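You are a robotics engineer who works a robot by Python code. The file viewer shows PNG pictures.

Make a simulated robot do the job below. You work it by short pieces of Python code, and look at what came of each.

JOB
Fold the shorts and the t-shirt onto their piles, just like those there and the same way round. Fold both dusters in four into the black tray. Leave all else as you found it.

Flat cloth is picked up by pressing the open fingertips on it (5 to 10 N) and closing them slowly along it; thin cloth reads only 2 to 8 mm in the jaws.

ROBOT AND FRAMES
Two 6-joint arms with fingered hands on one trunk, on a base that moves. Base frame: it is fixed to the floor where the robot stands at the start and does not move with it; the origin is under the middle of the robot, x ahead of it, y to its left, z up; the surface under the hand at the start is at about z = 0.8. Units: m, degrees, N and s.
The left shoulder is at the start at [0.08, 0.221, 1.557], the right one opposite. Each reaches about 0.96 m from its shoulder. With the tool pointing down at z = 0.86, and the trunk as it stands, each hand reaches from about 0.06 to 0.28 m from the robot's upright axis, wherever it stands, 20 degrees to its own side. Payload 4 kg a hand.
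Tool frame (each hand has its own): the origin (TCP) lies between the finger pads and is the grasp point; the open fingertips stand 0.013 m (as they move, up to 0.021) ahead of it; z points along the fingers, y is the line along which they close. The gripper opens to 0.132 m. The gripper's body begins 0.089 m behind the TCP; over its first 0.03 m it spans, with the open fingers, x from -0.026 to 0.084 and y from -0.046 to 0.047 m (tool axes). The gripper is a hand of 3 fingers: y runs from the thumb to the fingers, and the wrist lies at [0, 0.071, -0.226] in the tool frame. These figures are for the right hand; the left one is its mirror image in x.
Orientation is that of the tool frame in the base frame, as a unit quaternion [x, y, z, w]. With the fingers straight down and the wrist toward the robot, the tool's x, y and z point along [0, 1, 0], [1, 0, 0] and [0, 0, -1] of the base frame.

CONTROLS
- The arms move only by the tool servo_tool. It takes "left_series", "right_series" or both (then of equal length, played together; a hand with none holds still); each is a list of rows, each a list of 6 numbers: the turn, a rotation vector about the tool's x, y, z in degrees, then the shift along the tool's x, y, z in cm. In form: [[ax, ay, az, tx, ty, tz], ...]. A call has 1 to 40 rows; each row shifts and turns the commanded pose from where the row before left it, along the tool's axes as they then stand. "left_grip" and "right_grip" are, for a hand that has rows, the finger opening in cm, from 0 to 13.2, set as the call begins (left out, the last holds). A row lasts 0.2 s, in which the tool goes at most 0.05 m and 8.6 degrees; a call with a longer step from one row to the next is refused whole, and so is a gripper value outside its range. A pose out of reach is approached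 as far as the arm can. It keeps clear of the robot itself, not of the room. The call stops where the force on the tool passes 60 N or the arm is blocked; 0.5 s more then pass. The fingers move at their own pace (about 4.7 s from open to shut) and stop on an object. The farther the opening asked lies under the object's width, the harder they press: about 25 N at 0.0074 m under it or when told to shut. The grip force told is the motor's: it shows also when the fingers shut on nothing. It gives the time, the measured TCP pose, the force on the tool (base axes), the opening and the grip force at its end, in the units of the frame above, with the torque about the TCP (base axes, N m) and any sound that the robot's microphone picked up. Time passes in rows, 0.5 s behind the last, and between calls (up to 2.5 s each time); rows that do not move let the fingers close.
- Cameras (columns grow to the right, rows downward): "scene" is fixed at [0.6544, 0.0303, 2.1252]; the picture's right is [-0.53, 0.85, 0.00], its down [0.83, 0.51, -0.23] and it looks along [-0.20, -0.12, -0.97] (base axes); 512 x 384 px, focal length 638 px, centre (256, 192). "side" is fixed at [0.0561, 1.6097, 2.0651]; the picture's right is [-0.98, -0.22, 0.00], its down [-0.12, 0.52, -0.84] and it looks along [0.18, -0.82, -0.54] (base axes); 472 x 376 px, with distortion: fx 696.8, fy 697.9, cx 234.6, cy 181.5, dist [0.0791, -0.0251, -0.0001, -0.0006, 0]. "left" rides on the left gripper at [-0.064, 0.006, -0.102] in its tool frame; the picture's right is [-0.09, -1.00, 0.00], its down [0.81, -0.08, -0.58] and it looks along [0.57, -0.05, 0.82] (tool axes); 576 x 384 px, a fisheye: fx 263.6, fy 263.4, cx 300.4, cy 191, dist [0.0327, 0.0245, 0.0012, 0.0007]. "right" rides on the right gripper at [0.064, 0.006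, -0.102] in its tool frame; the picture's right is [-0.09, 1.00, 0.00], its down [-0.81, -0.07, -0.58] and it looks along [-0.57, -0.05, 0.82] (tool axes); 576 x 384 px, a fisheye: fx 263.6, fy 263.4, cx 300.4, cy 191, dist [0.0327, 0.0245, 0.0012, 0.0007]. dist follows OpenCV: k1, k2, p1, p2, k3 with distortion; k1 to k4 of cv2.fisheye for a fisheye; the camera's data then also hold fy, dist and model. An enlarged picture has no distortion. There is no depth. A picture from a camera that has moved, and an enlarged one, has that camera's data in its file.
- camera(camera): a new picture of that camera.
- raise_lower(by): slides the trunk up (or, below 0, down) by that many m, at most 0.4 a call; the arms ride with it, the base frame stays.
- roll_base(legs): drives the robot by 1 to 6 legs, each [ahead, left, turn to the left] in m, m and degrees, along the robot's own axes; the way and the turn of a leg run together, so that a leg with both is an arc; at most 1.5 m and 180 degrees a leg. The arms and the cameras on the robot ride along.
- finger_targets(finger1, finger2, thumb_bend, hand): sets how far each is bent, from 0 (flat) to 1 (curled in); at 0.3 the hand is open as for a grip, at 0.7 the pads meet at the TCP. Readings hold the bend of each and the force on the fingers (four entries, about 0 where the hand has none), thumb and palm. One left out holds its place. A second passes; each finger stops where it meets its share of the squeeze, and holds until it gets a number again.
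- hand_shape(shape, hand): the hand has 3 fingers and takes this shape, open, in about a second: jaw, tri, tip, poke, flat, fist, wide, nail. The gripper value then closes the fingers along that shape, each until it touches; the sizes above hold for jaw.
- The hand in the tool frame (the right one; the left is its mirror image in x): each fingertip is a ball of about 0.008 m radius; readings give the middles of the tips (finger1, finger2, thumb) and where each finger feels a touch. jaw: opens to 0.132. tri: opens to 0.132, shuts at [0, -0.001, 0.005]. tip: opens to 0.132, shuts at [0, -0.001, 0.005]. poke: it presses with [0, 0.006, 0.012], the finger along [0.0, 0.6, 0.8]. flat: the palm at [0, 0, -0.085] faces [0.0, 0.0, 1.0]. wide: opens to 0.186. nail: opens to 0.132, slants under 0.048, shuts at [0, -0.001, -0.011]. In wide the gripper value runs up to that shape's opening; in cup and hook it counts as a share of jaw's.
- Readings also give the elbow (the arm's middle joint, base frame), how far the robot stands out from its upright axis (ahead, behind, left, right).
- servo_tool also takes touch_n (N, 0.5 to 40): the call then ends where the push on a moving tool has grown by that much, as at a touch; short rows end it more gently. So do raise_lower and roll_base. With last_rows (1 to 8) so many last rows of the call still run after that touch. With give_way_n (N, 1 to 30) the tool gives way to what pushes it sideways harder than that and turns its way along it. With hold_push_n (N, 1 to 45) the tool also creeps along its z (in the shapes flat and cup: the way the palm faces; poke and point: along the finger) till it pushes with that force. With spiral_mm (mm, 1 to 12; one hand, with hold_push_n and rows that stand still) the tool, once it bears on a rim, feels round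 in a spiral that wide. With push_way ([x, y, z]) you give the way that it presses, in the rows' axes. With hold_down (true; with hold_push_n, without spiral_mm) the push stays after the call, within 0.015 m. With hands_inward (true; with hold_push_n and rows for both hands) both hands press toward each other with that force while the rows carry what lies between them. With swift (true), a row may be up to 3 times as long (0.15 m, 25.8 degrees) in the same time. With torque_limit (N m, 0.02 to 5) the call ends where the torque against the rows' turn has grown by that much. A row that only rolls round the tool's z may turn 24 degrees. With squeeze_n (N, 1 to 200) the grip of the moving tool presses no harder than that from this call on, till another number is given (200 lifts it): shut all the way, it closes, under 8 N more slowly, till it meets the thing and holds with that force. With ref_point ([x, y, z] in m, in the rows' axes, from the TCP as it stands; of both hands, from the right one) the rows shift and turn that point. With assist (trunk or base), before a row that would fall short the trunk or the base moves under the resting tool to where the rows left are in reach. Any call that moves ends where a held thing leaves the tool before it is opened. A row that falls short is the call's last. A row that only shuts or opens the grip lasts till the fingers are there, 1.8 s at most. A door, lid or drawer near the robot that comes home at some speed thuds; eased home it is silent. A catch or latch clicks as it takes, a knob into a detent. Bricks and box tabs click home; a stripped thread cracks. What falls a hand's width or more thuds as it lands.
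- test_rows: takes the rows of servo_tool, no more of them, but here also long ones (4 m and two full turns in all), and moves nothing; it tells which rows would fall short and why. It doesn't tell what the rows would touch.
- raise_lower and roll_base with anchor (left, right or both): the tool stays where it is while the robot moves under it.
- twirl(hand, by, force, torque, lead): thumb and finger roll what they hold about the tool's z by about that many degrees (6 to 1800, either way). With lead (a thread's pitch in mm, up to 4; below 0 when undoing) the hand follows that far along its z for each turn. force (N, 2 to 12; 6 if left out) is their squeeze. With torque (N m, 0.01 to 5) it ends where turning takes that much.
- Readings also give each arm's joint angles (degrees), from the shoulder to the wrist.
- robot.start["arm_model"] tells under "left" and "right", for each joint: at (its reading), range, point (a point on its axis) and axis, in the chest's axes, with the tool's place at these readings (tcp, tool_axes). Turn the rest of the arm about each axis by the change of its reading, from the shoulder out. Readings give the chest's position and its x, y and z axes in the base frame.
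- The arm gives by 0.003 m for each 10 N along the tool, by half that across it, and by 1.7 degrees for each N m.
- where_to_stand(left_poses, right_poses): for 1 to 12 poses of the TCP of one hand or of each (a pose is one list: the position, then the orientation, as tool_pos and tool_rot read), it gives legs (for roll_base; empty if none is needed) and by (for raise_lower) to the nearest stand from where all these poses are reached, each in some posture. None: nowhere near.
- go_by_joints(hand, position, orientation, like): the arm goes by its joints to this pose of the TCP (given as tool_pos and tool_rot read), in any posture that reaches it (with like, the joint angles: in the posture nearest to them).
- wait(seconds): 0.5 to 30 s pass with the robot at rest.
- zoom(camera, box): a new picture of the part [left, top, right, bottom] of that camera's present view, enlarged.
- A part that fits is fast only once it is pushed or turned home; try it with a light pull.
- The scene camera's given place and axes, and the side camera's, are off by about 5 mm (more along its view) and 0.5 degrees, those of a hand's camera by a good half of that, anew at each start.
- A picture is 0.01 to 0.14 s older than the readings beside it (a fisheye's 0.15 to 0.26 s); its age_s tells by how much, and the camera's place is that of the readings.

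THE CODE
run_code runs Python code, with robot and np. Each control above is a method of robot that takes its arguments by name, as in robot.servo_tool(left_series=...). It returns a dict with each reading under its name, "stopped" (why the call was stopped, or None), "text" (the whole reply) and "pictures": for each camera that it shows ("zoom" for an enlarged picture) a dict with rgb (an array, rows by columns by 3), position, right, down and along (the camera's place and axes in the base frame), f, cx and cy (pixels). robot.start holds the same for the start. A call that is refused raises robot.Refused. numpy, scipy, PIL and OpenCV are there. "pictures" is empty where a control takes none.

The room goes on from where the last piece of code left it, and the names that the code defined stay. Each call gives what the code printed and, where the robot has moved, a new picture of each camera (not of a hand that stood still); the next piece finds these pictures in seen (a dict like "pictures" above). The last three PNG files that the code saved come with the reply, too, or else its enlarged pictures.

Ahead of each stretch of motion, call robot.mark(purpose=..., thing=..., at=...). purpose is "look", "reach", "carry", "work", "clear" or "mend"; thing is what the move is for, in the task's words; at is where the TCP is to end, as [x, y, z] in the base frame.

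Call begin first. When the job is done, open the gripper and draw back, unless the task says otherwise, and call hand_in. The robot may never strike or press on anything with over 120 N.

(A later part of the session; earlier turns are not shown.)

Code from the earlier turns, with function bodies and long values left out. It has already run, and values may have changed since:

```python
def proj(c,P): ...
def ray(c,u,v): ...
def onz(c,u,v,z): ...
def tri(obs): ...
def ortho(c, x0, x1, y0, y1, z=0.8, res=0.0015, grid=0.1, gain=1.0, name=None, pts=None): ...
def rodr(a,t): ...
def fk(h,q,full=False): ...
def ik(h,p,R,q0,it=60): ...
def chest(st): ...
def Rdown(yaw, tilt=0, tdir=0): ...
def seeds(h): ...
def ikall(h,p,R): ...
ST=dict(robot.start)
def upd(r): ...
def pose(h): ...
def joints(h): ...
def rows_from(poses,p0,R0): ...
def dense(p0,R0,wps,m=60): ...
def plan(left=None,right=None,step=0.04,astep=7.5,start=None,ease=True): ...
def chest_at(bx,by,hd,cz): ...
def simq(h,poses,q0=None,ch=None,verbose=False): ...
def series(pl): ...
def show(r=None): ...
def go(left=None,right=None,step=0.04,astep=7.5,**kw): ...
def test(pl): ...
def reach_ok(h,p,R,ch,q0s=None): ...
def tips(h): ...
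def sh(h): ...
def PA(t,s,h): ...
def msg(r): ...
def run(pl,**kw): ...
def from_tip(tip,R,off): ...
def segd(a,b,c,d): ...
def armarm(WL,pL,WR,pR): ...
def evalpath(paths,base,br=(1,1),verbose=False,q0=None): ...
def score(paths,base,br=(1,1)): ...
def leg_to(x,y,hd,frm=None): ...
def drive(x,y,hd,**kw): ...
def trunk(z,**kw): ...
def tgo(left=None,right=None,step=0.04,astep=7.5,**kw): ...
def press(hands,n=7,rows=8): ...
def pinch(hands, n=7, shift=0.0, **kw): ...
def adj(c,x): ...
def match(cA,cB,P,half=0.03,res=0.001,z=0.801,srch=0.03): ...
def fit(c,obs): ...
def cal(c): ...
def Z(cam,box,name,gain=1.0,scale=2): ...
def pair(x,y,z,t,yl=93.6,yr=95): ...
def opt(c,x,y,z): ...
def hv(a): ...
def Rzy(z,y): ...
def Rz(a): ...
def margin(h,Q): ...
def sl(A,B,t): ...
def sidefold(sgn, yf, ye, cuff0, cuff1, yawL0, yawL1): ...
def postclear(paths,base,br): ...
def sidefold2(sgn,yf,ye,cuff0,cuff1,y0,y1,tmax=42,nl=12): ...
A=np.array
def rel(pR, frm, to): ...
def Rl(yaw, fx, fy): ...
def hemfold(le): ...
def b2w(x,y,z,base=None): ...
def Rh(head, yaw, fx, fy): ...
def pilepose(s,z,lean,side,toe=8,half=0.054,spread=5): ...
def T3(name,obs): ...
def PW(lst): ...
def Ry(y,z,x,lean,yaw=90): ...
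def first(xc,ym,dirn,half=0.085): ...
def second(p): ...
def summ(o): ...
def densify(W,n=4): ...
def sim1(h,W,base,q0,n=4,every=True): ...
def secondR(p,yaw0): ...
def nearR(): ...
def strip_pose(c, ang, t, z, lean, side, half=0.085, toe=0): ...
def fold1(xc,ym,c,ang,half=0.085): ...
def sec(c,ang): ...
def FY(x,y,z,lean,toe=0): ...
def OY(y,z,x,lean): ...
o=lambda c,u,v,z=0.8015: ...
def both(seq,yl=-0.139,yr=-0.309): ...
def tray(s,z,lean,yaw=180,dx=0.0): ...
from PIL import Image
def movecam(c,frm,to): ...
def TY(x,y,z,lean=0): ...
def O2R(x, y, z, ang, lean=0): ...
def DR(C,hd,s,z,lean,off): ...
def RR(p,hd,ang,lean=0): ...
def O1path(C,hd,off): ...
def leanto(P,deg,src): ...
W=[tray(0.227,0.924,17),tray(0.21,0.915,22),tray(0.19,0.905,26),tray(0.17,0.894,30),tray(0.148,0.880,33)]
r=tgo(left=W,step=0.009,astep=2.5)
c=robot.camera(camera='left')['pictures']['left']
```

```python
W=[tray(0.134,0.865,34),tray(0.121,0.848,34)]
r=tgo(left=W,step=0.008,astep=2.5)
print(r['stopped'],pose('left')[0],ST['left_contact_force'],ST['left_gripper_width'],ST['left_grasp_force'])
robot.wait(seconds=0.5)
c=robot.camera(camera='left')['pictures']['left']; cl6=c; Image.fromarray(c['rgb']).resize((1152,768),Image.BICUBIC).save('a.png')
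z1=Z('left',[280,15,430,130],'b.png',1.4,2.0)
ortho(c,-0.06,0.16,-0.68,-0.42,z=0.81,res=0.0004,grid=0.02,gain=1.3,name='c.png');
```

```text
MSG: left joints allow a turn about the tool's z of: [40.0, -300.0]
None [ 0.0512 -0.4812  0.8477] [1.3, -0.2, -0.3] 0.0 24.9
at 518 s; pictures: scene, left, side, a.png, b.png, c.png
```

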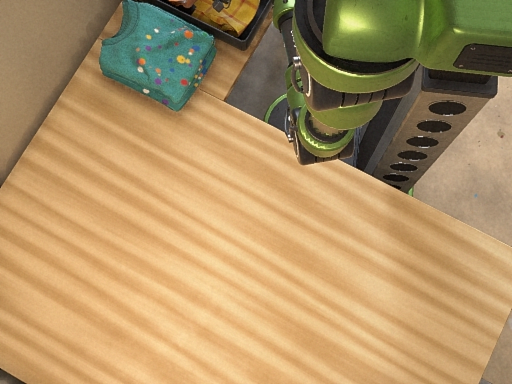

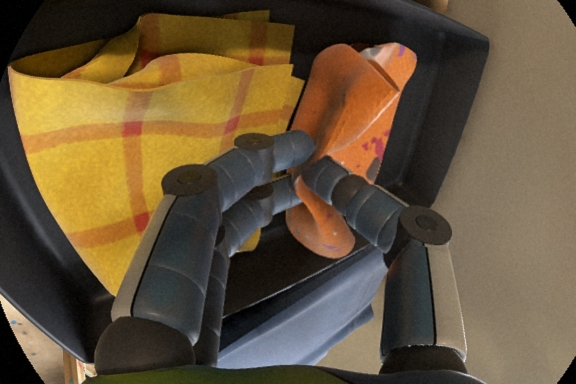

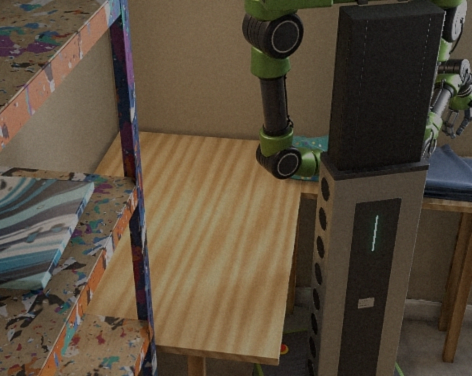

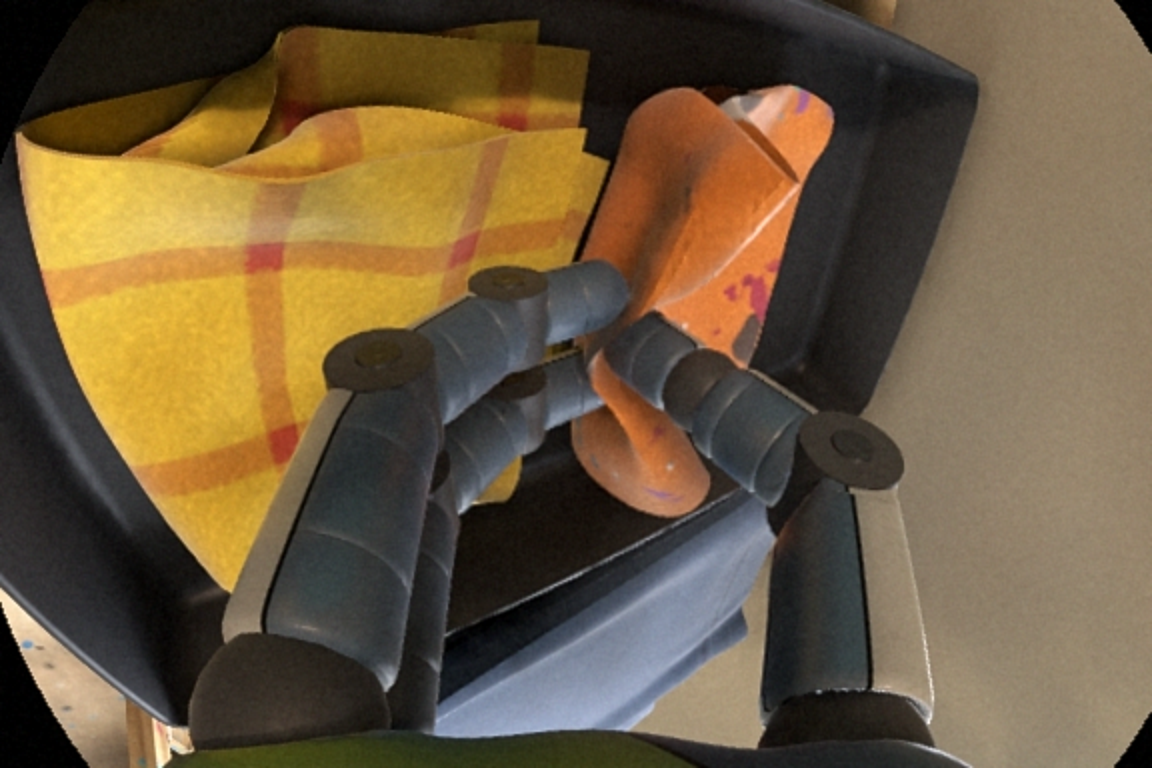

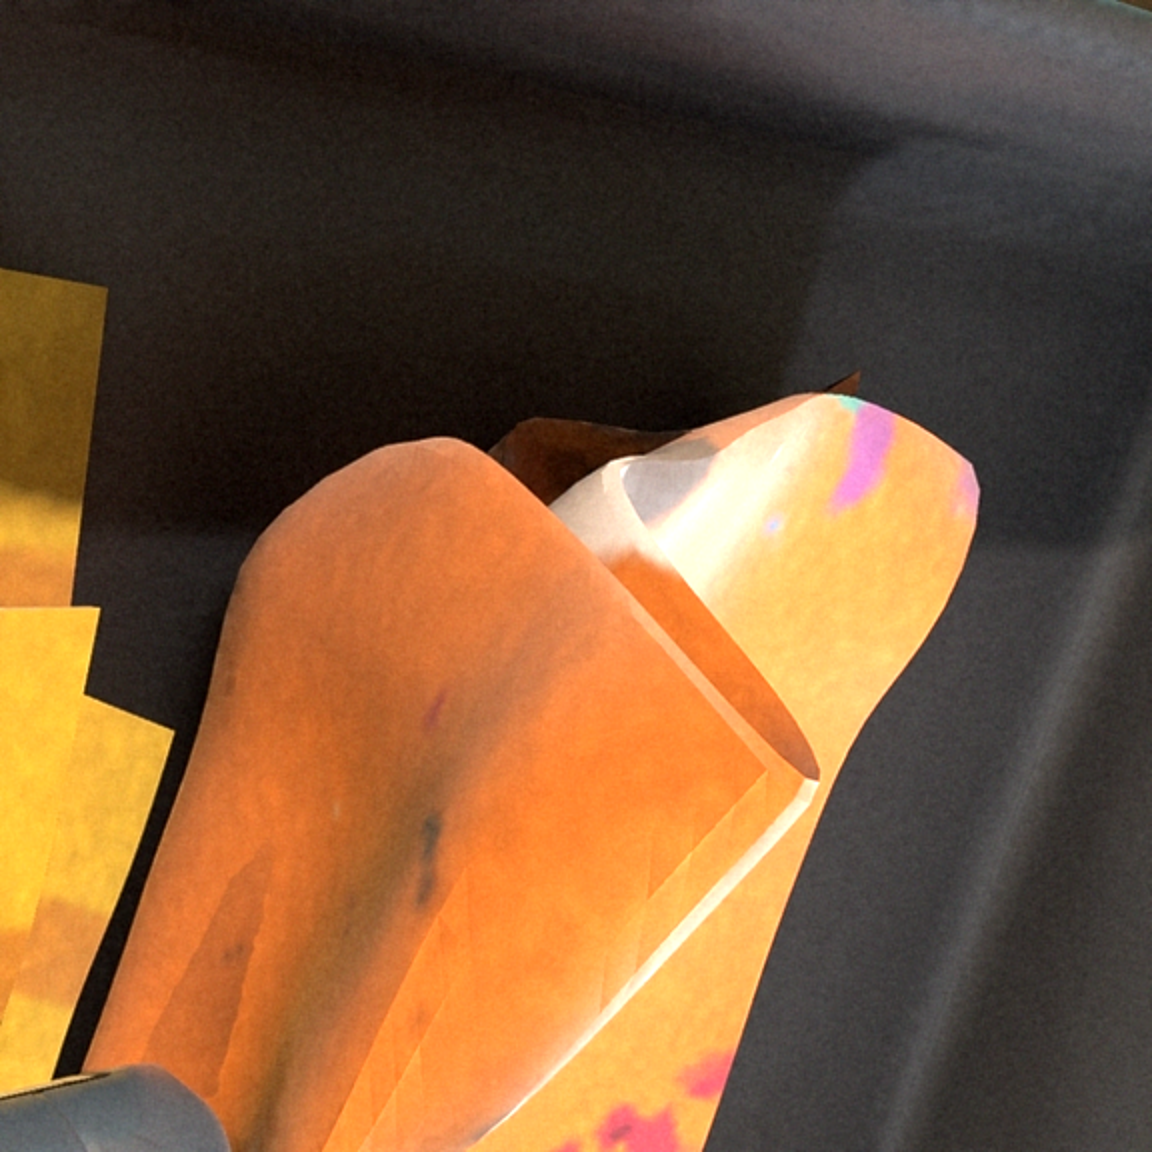

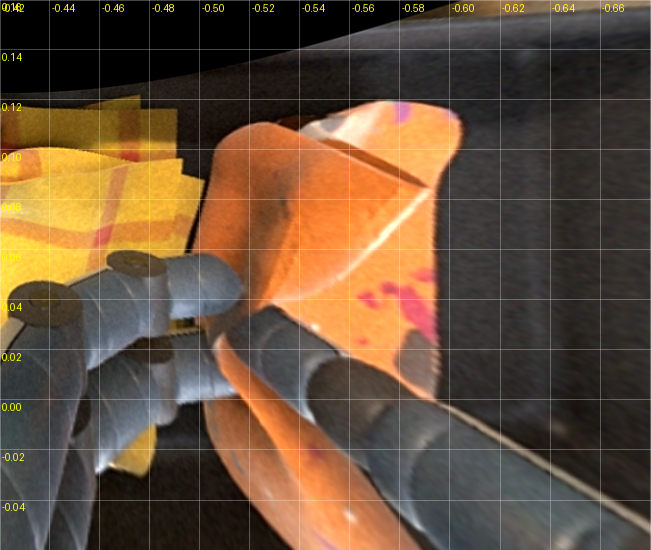

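```python
W=[tray(0.124,0.843,35),tray(0.142,0.840,36)]
r=tgo(left=W,step=0.005,astep=2.5)
print(r['stopped'],pose('left')[0],ST['left_contact_force'],ST['left_gripper_width'],ST['left_grasp_force'])
robot.wait(seconds=0.5)
c=robot.camera(camera='left')['pictures']['left']; cl7=c; Image.fromarray(c['rgb']).resize((1152,768),Image.BICUBIC).save('a.png')
ortho(c,-0.06,0.16,-0.68,-0.42,z=0.81,res=0.0004,grid=0.02,gain=1.3,name='c.png');
```

```text
MSG: left joints allow a turn about the tool's z of: [30.0, -300.0]
None [ 0.0518 -0.5034  0.8405] [0.8, -0.3, -0.1] 0.0 25.1
at 520 s; pictures: scene, left, side, a.png, c.png
```

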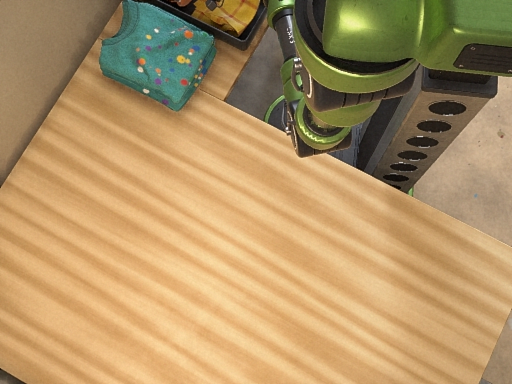

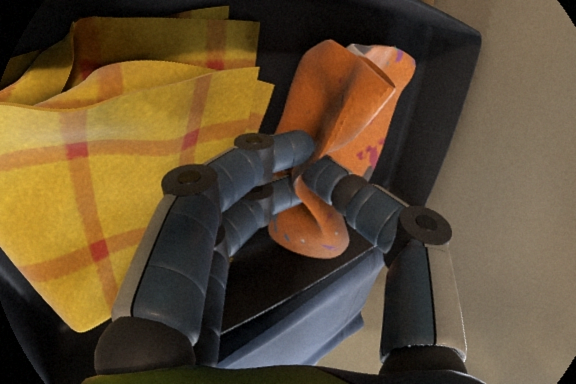

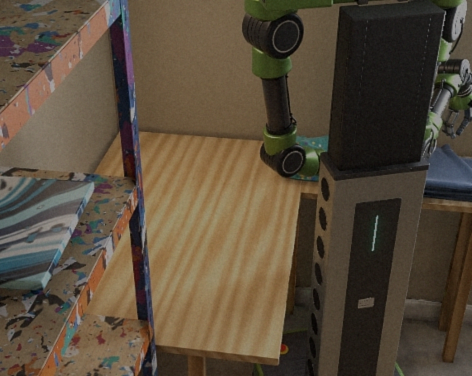

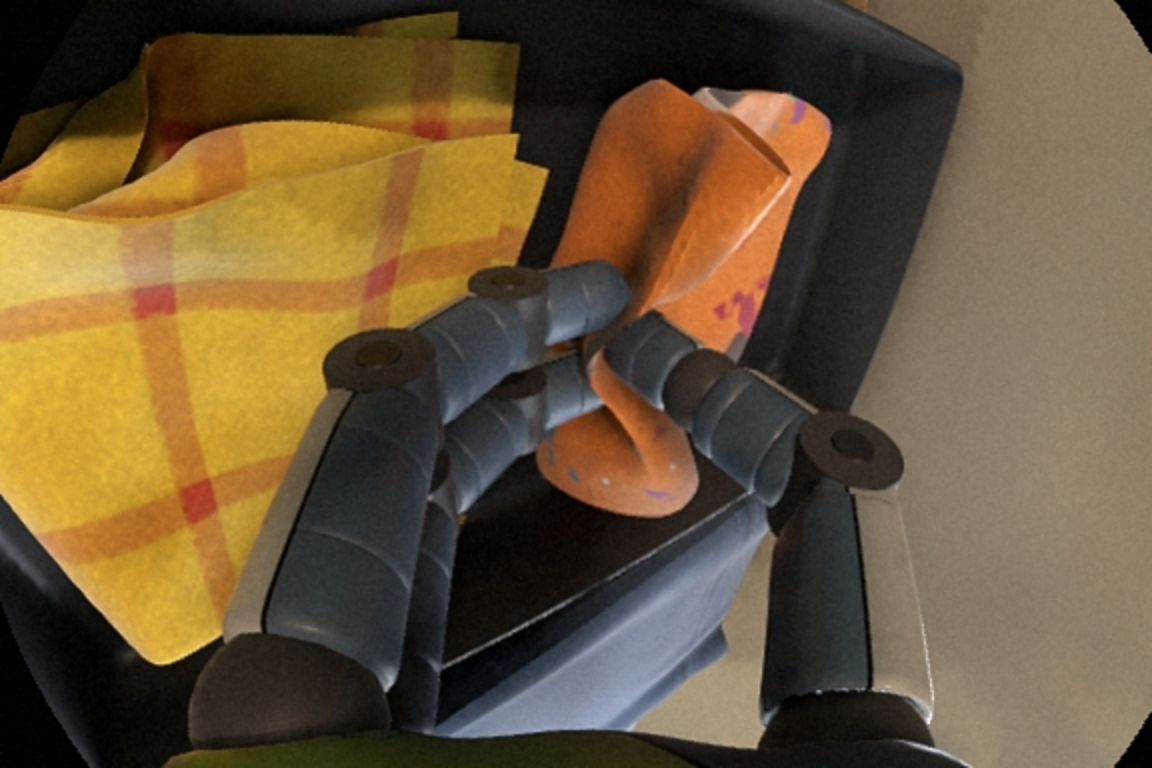

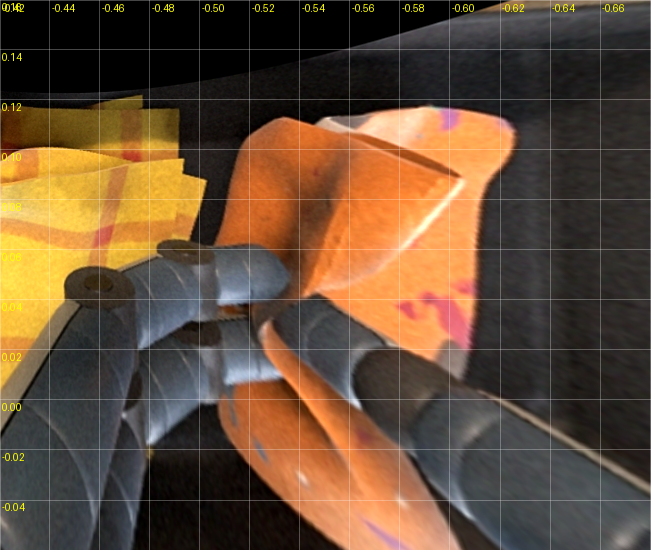

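```python
W=[tray(0.165,0.837,36,dx=0.002),tray(0.160,0.834,35,dx=0.002)]
r=tgo(left=W,step=0.005,astep=2.5)
print(r['stopped'],pose('left')[0],ST['left_contact_force'],ST['left_gripper_width'],ST['left_grasp_force'])
c=robot.camera(camera='left')['pictures']['left']; cl8=c; Image.fromarray(c['rgb']).resize((1152,768),Image.BICUBIC).save('a.png')
robot.mark(purpose='clear',thing='orange duster',at=list(pose('left')[0]))
r=upd(robot.servo_tool(left_series=[[0]*6]*4,left_grip=1.8))
robot.wait(seconds=0.5)
c=robot.camera(camera='left')['pictures']['left']; cl9=c; Image.fromarray(c['rgb']).resize((1152,768),Image.BICUBIC).save('b.png')
ortho(c,-0.06,0.16,-0.68,-0.42,z=0.81,res=0.0004,grid=0.02,gain=1.3,name='c.png'); print(tips('left'))
```

```text
MSG: left joints allow a turn about the tool's z of: [30.0, -300.0]
None [ 0.0546 -0.5203  0.8338] [1.4, -0.9, -0.3] 0.0 25.4
[array([ 0.06628337, -0.50891523,  0.81994037]), array([ 0.04159307, -0.50969572,  0.81992934]), array([ 0.0559868 , -0.53742378,  0.84044362])]
at 524 s; pictures: scene, left, side, a.png, b.png, c.png
```

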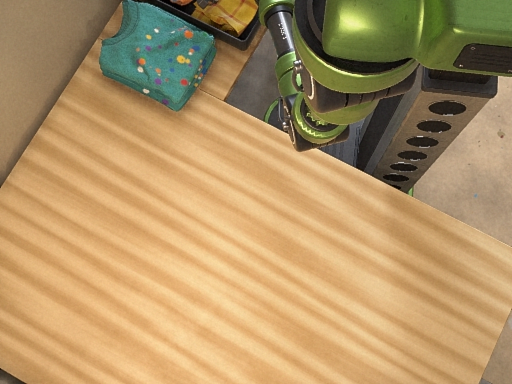

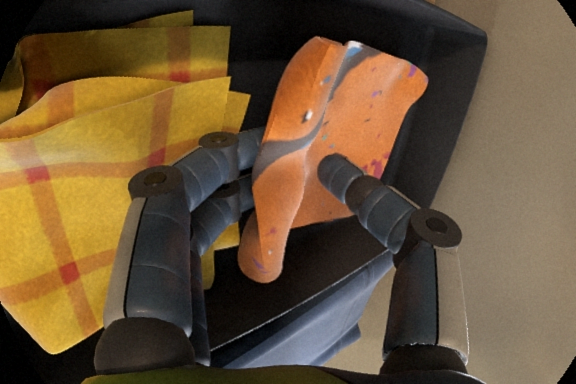

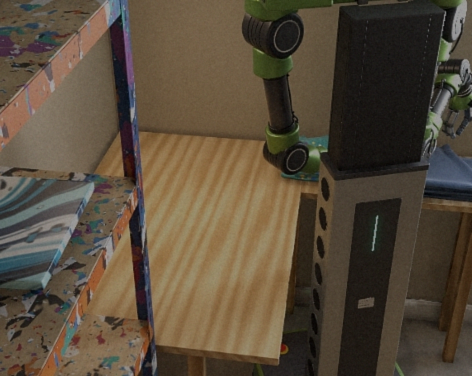

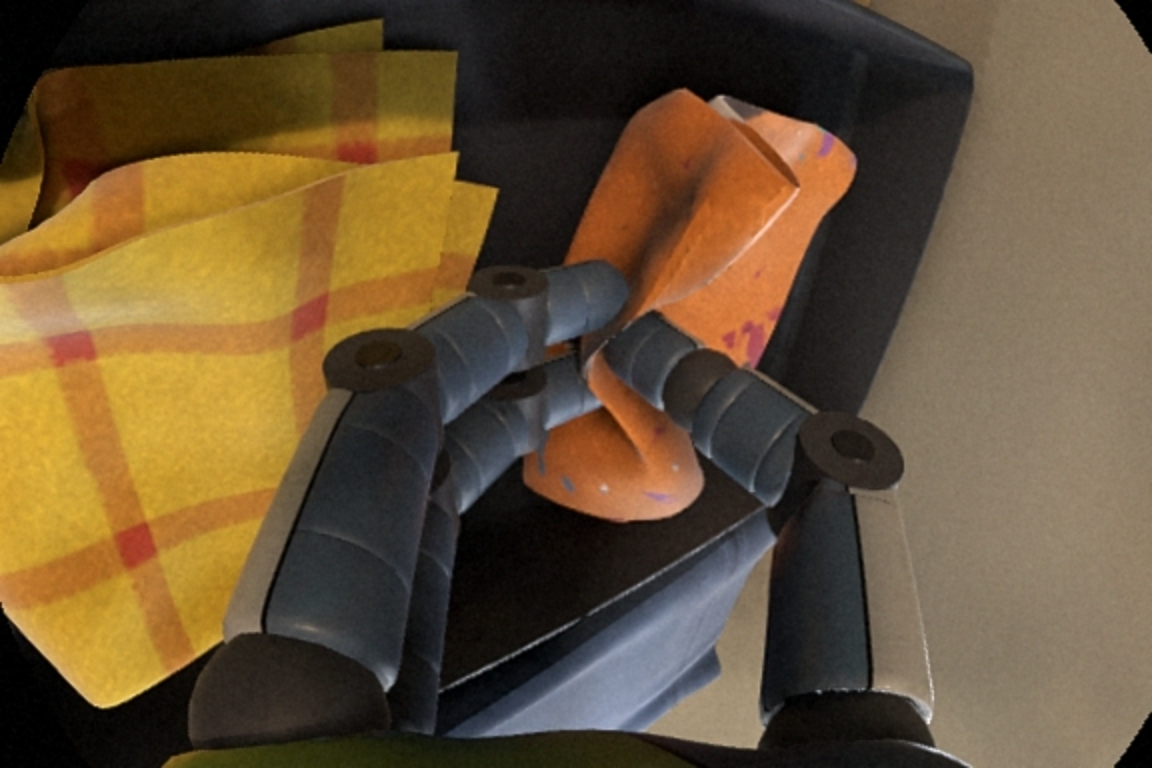

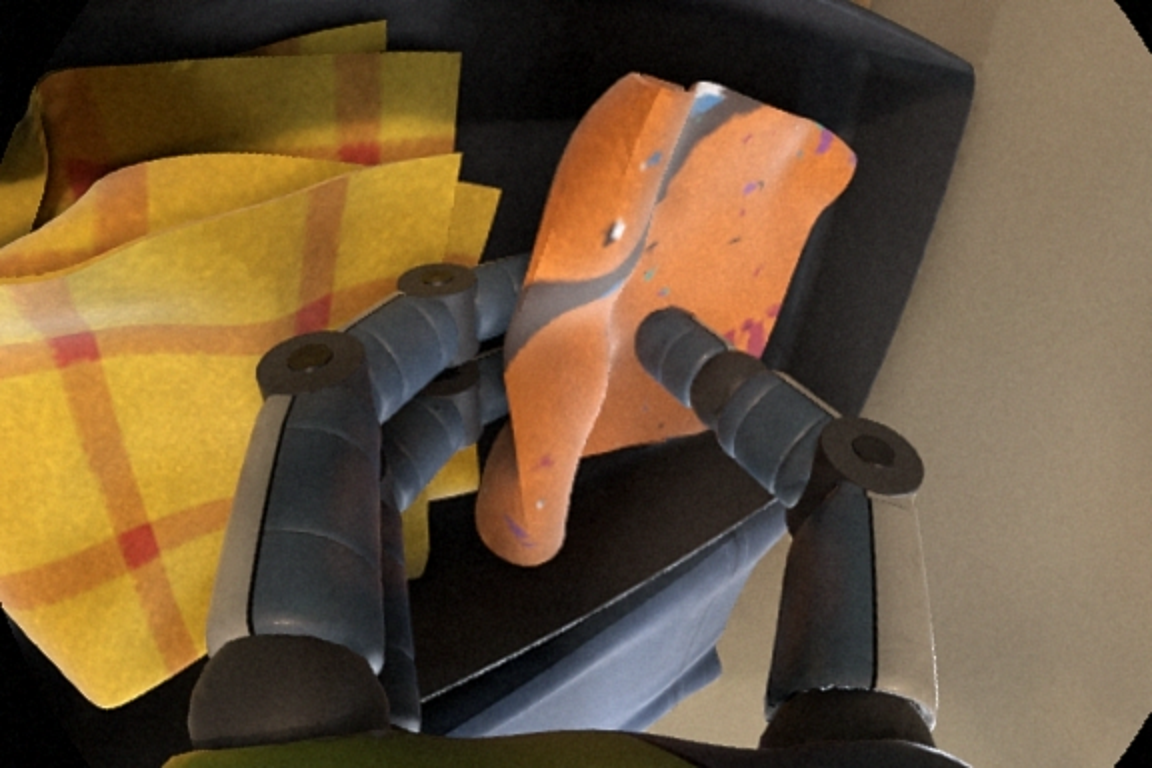

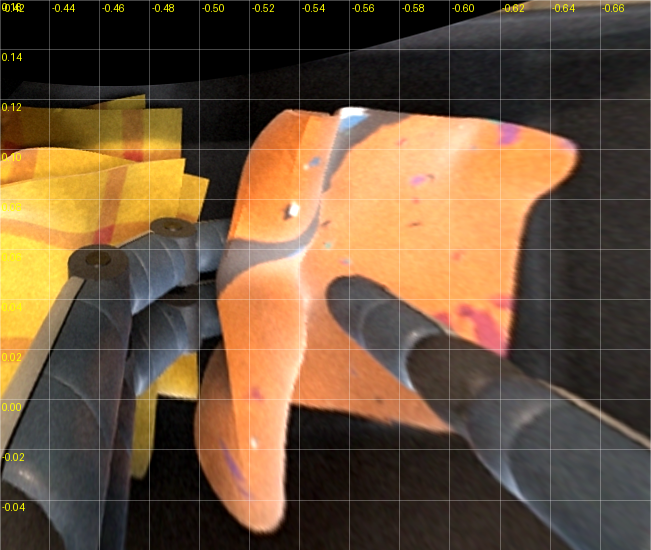

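```python
W=[tray(0.150,0.836,22,dx=0.002),tray(0.137,0.836,10,dx=0.002),tray(0.124,0.835,4,dx=0.002)]
robot.mark(purpose='work',thing='orange duster',at=list(W[-1][0]))
r=tgo(left=W,step=0.006,astep=3)
print(r['stopped'],pose('left')[0],ST['left_contact_force'],tips('left'))
robot.wait(seconds=0.5)
c=robot.camera(camera='left')['pictures']['left']; cl10=c; Image.fromarray(c['rgb']).resize((1152,768),Image.BICUBIC).save('a.png')
ortho(c,-0.06,0.16,-0.68,-0.42,z=0.815,res=0.0004,grid=0.02,gain=1.3,name='c.png');
```

```text
MSG: left joints allow a turn about the tool's z of: [30.0, -120.0]
None [ 0.0535 -0.4852  0.8359] [0.3, 0.2, -0.5] [array([ 0.06468303, -0.46811782,  0.82991677]), array([ 0.04000391, -0.46919236,  0.82999485]), array([ 0.05503018, -0.50328709,  0.83293088])]
at 528 s; pictures: scene, left, side, a.png, c.png
```

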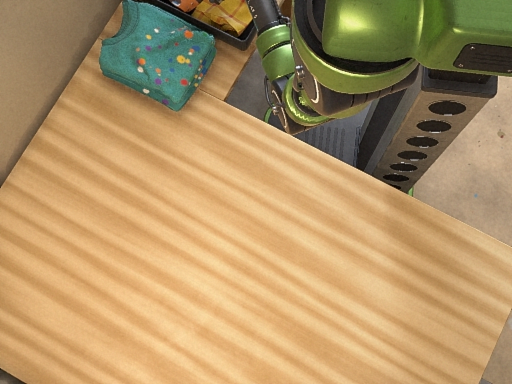

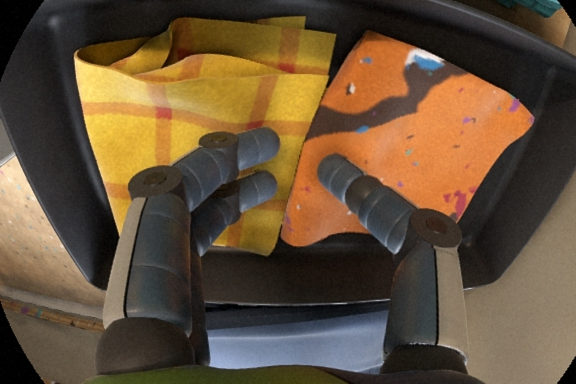

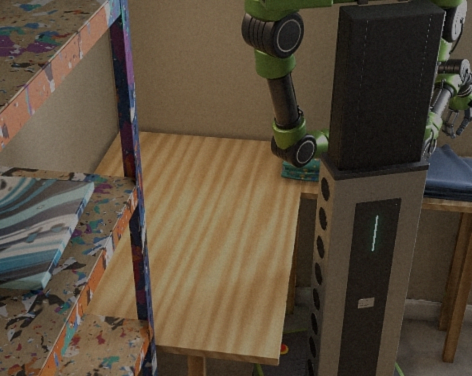

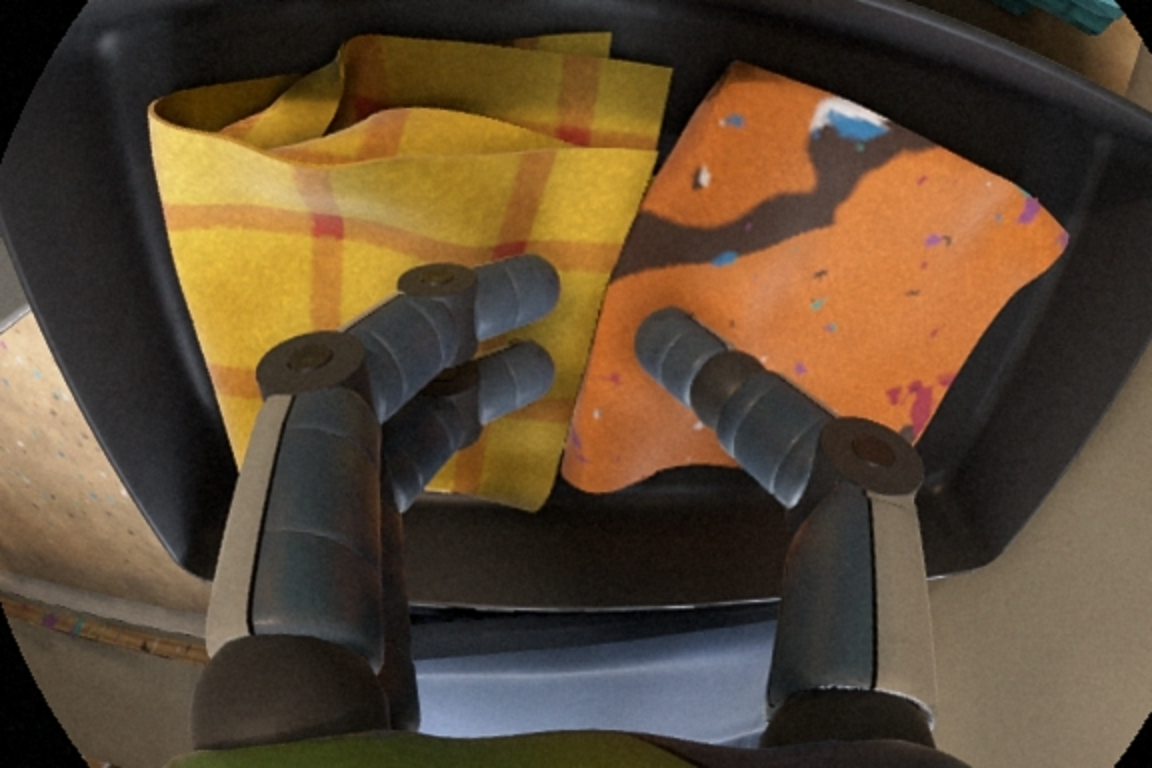

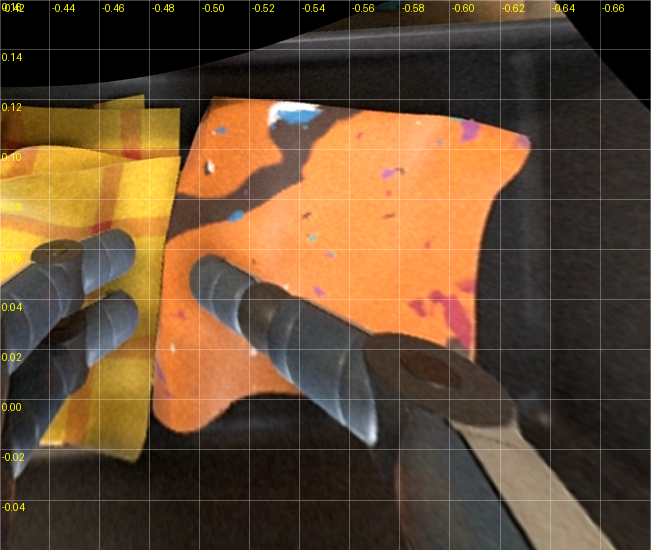

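```python
W=[tray(0.124,0.865,4,dx=0.002),tray(0.145,0.925,5,dx=-0.008)]
robot.mark(purpose='clear',thing='orange duster',at=list(W[-1][0]))
r=tgo(left=W,step=0.02,astep=4)
print(r['stopped'],pose('left')[0],ST['left_contact_force'])
robot.wait(seconds=1.0)
c=robot.camera(camera='left')['pictures']['left']; cl11=c; Image.fromarray(c['rgb']).resize((1152,768),Image.BICUBIC).save('a.png')
ortho(c,-0.06,0.16,-0.68,-0.33,z=0.815,res=0.0004,grid=0.02,gain=1.3,name='c.png');
z1=Z('left',[285,15,470,200],'b.png',1.3,2.0)
```

```text
MSG: left joints allow a turn about the tool's z of: [20.0, -80.0]
None [ 0.0448 -0.5056  0.9247] [0.8, 0.1, -0.3]
at 530 s; pictures: scene, left, side, a.png, c.png, b.png
```

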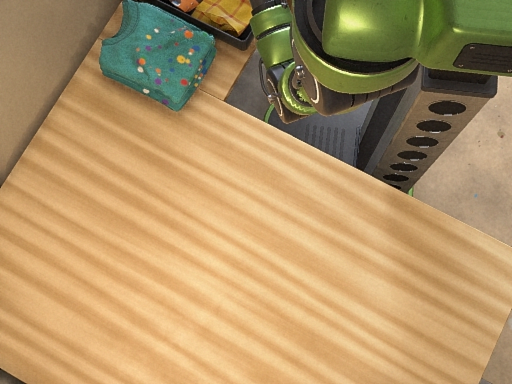

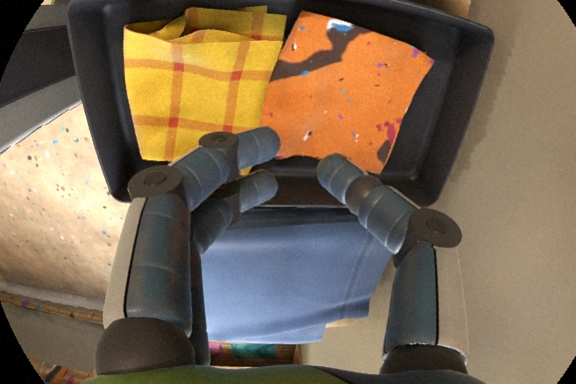

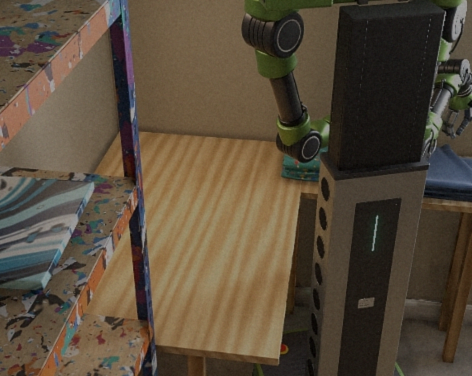

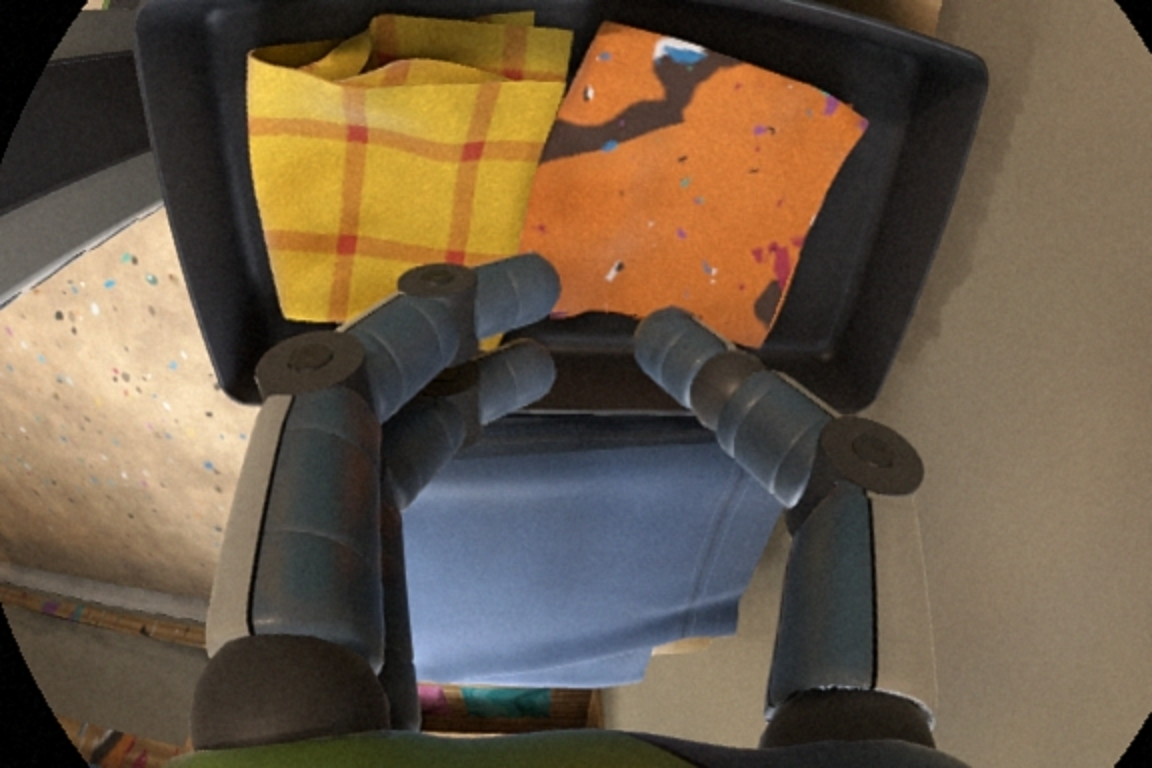

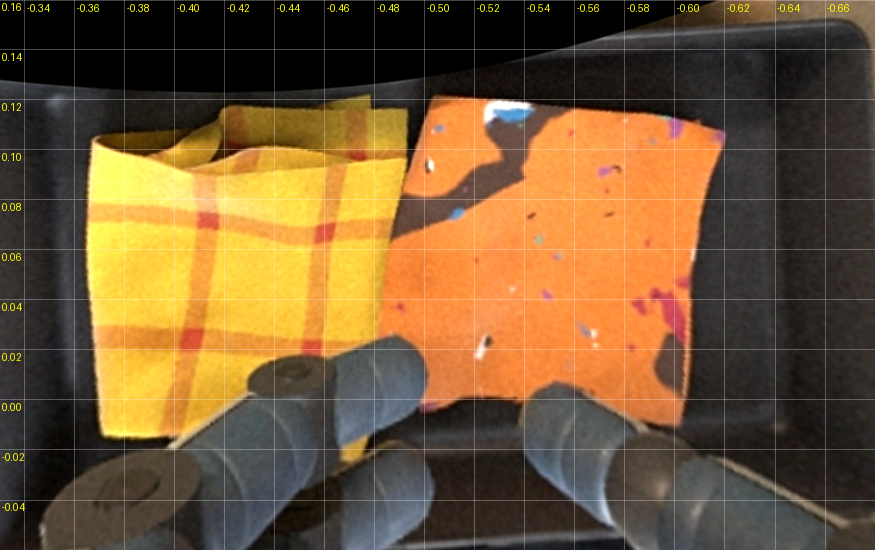

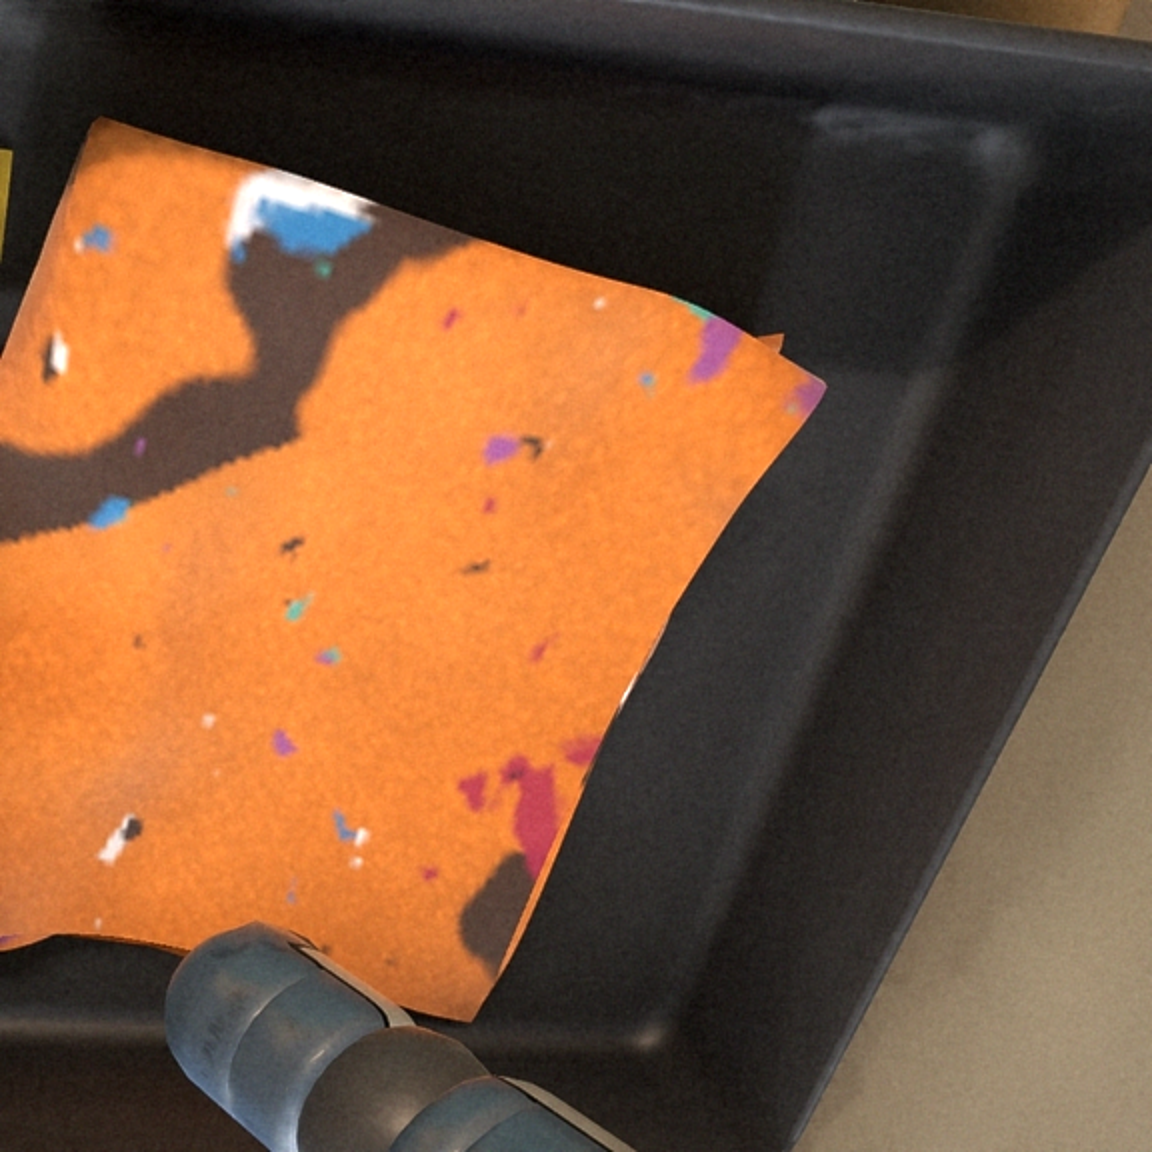

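```python
for n,a,b in (('white',(703,177),(589,93)),('blue',(724,258),(609,146)),('purple corner',(1063,238),(864,124)),('fold corner',(737,62),(607,20)),('red dot',(615,378),(541,228)),('mid purple',(934,240),(761,130)),('green',(817,304),(684,183)),('bluewhite',(855,123),(681,55)),('Yfoldcorner',(151,107),(249,53)),('YD',(327,226),(357,133))):
    T3(n,[(cl10,*a),(cl11,*b)])
Z('scene',[85,0,265,135],'a.png',1.2,2); Z('side',[400,125,472,215],'b.png',1.8,2); Z('side',[265,115,345,195],'c.png',1.8,2);
```

```text
white [ 0.0946 -0.5016  0.8228] [0.0002 0.0002]
blue [ 0.0752 -0.5123  0.8199] [0.0002 0.0002]
purple corner [ 0.1055 -0.6087  0.8304] [0.0001 0.0001]
fold corner [ 0.1213 -0.504   0.8215] [0.0004 0.0004]
red dot [ 0.0406 -0.4903  0.8249] [0.0004 0.0004]
mid purple [ 0.092  -0.5699  0.8214] [0. 0.]
green [ 0.0635 -0.5464  0.8126] [0.0004 0.0004]
bluewhite [ 0.1142 -0.5313  0.8278] [0.0006 0.0006]
Yfoldcorner [ 0.104  -0.3715  0.8214] [0.0003 0.0003]
YD [ 0.0713 -0.4128  0.8122] [0.0004 0.0004]
at 530 s; pictures: a.png, b.png, c.png
```

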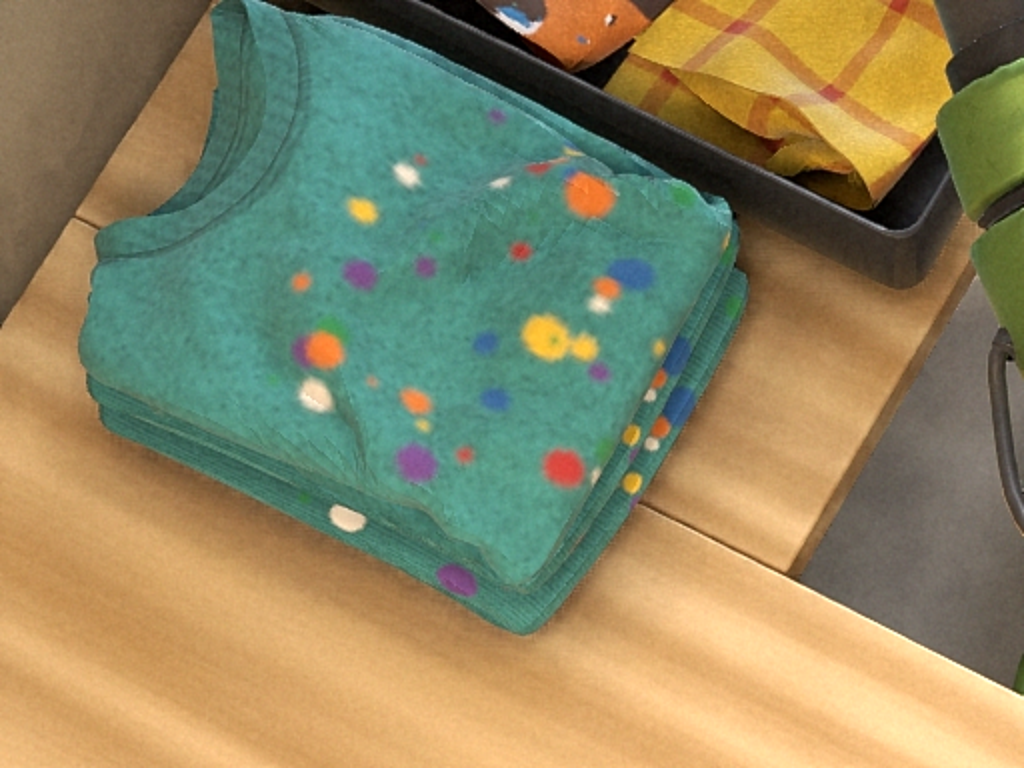

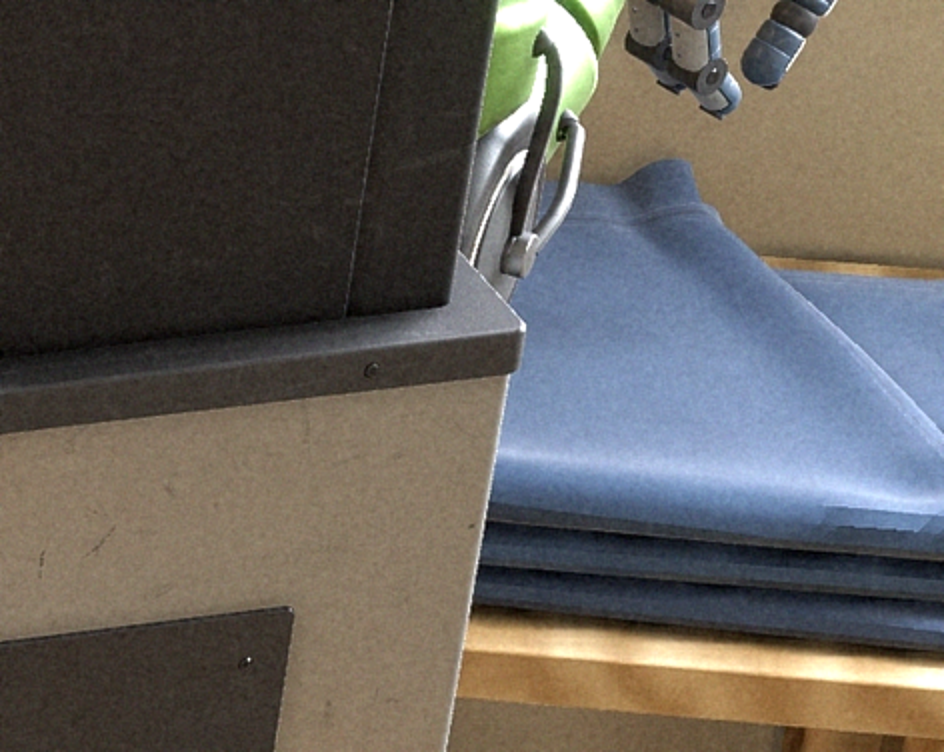

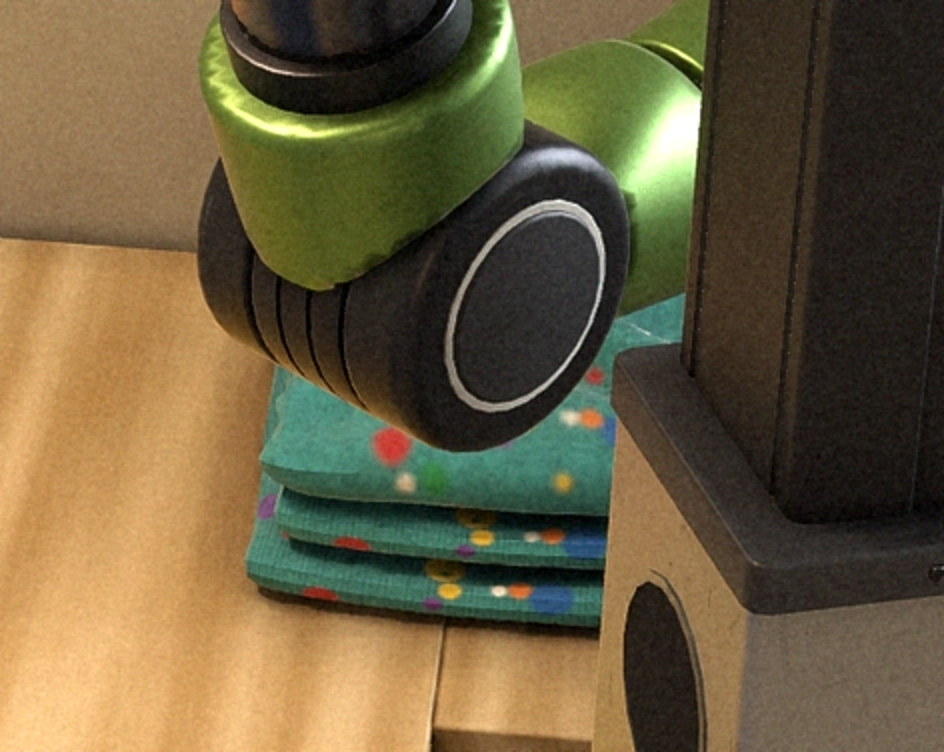

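```python
pL,RL=pose('left'); pR,RR_=pose('right')
WL=[(pL+A([0.03,0.03,0.07]),RL)]; WR=[(pR+A([0.0,0.005,0.025]),RR_)]
robot.mark(purpose='clear',thing='dusters, shorts and t-shirt',at=list(WL[0][0]+A([0,0,0.11])))
r=tgo(left=WL,right=WR,step=0.012,left_grip=8,right_grip=8)
r=upd(robot.raise_lower(by=0.11))
print(r['stopped'],pose('left')[0],pose('right')[0],ST['left_contact_force'],ST['right_contact_force'],ST['left_gripper_width'],ST['right_gripper_width'])
robot.wait(seconds=1.0)
for cam,n in (('left','a.png'),('right','b.png')):
    c=robot.camera(camera=cam)['pictures'][cam]; Image.fromarray(c['rgb']).resize((1152,768),Image.BICUBIC).save(n)
    if cam=='right': ortho(c,-0.42,0.2,-0.74,-0.28,z=0.85,res=0.0007,grid=0.05,gain=1.2,name='c.png')
```

```text
MSG: left joints allow a turn about the tool's z of: [20.0, -60.0] | right joints allow a turn about the tool's z of: [50.0, -10.0]
None [ 0.0745 -0.4761  1.1039] [-0.2204 -0.5228  1.1037] [0.7, 0.7, -0.4] [0.9, -0.2, -0.4] 0.0812 0.0795
at 535 s; pictures: scene, right, left, side, a.png, b.png, c.png
```

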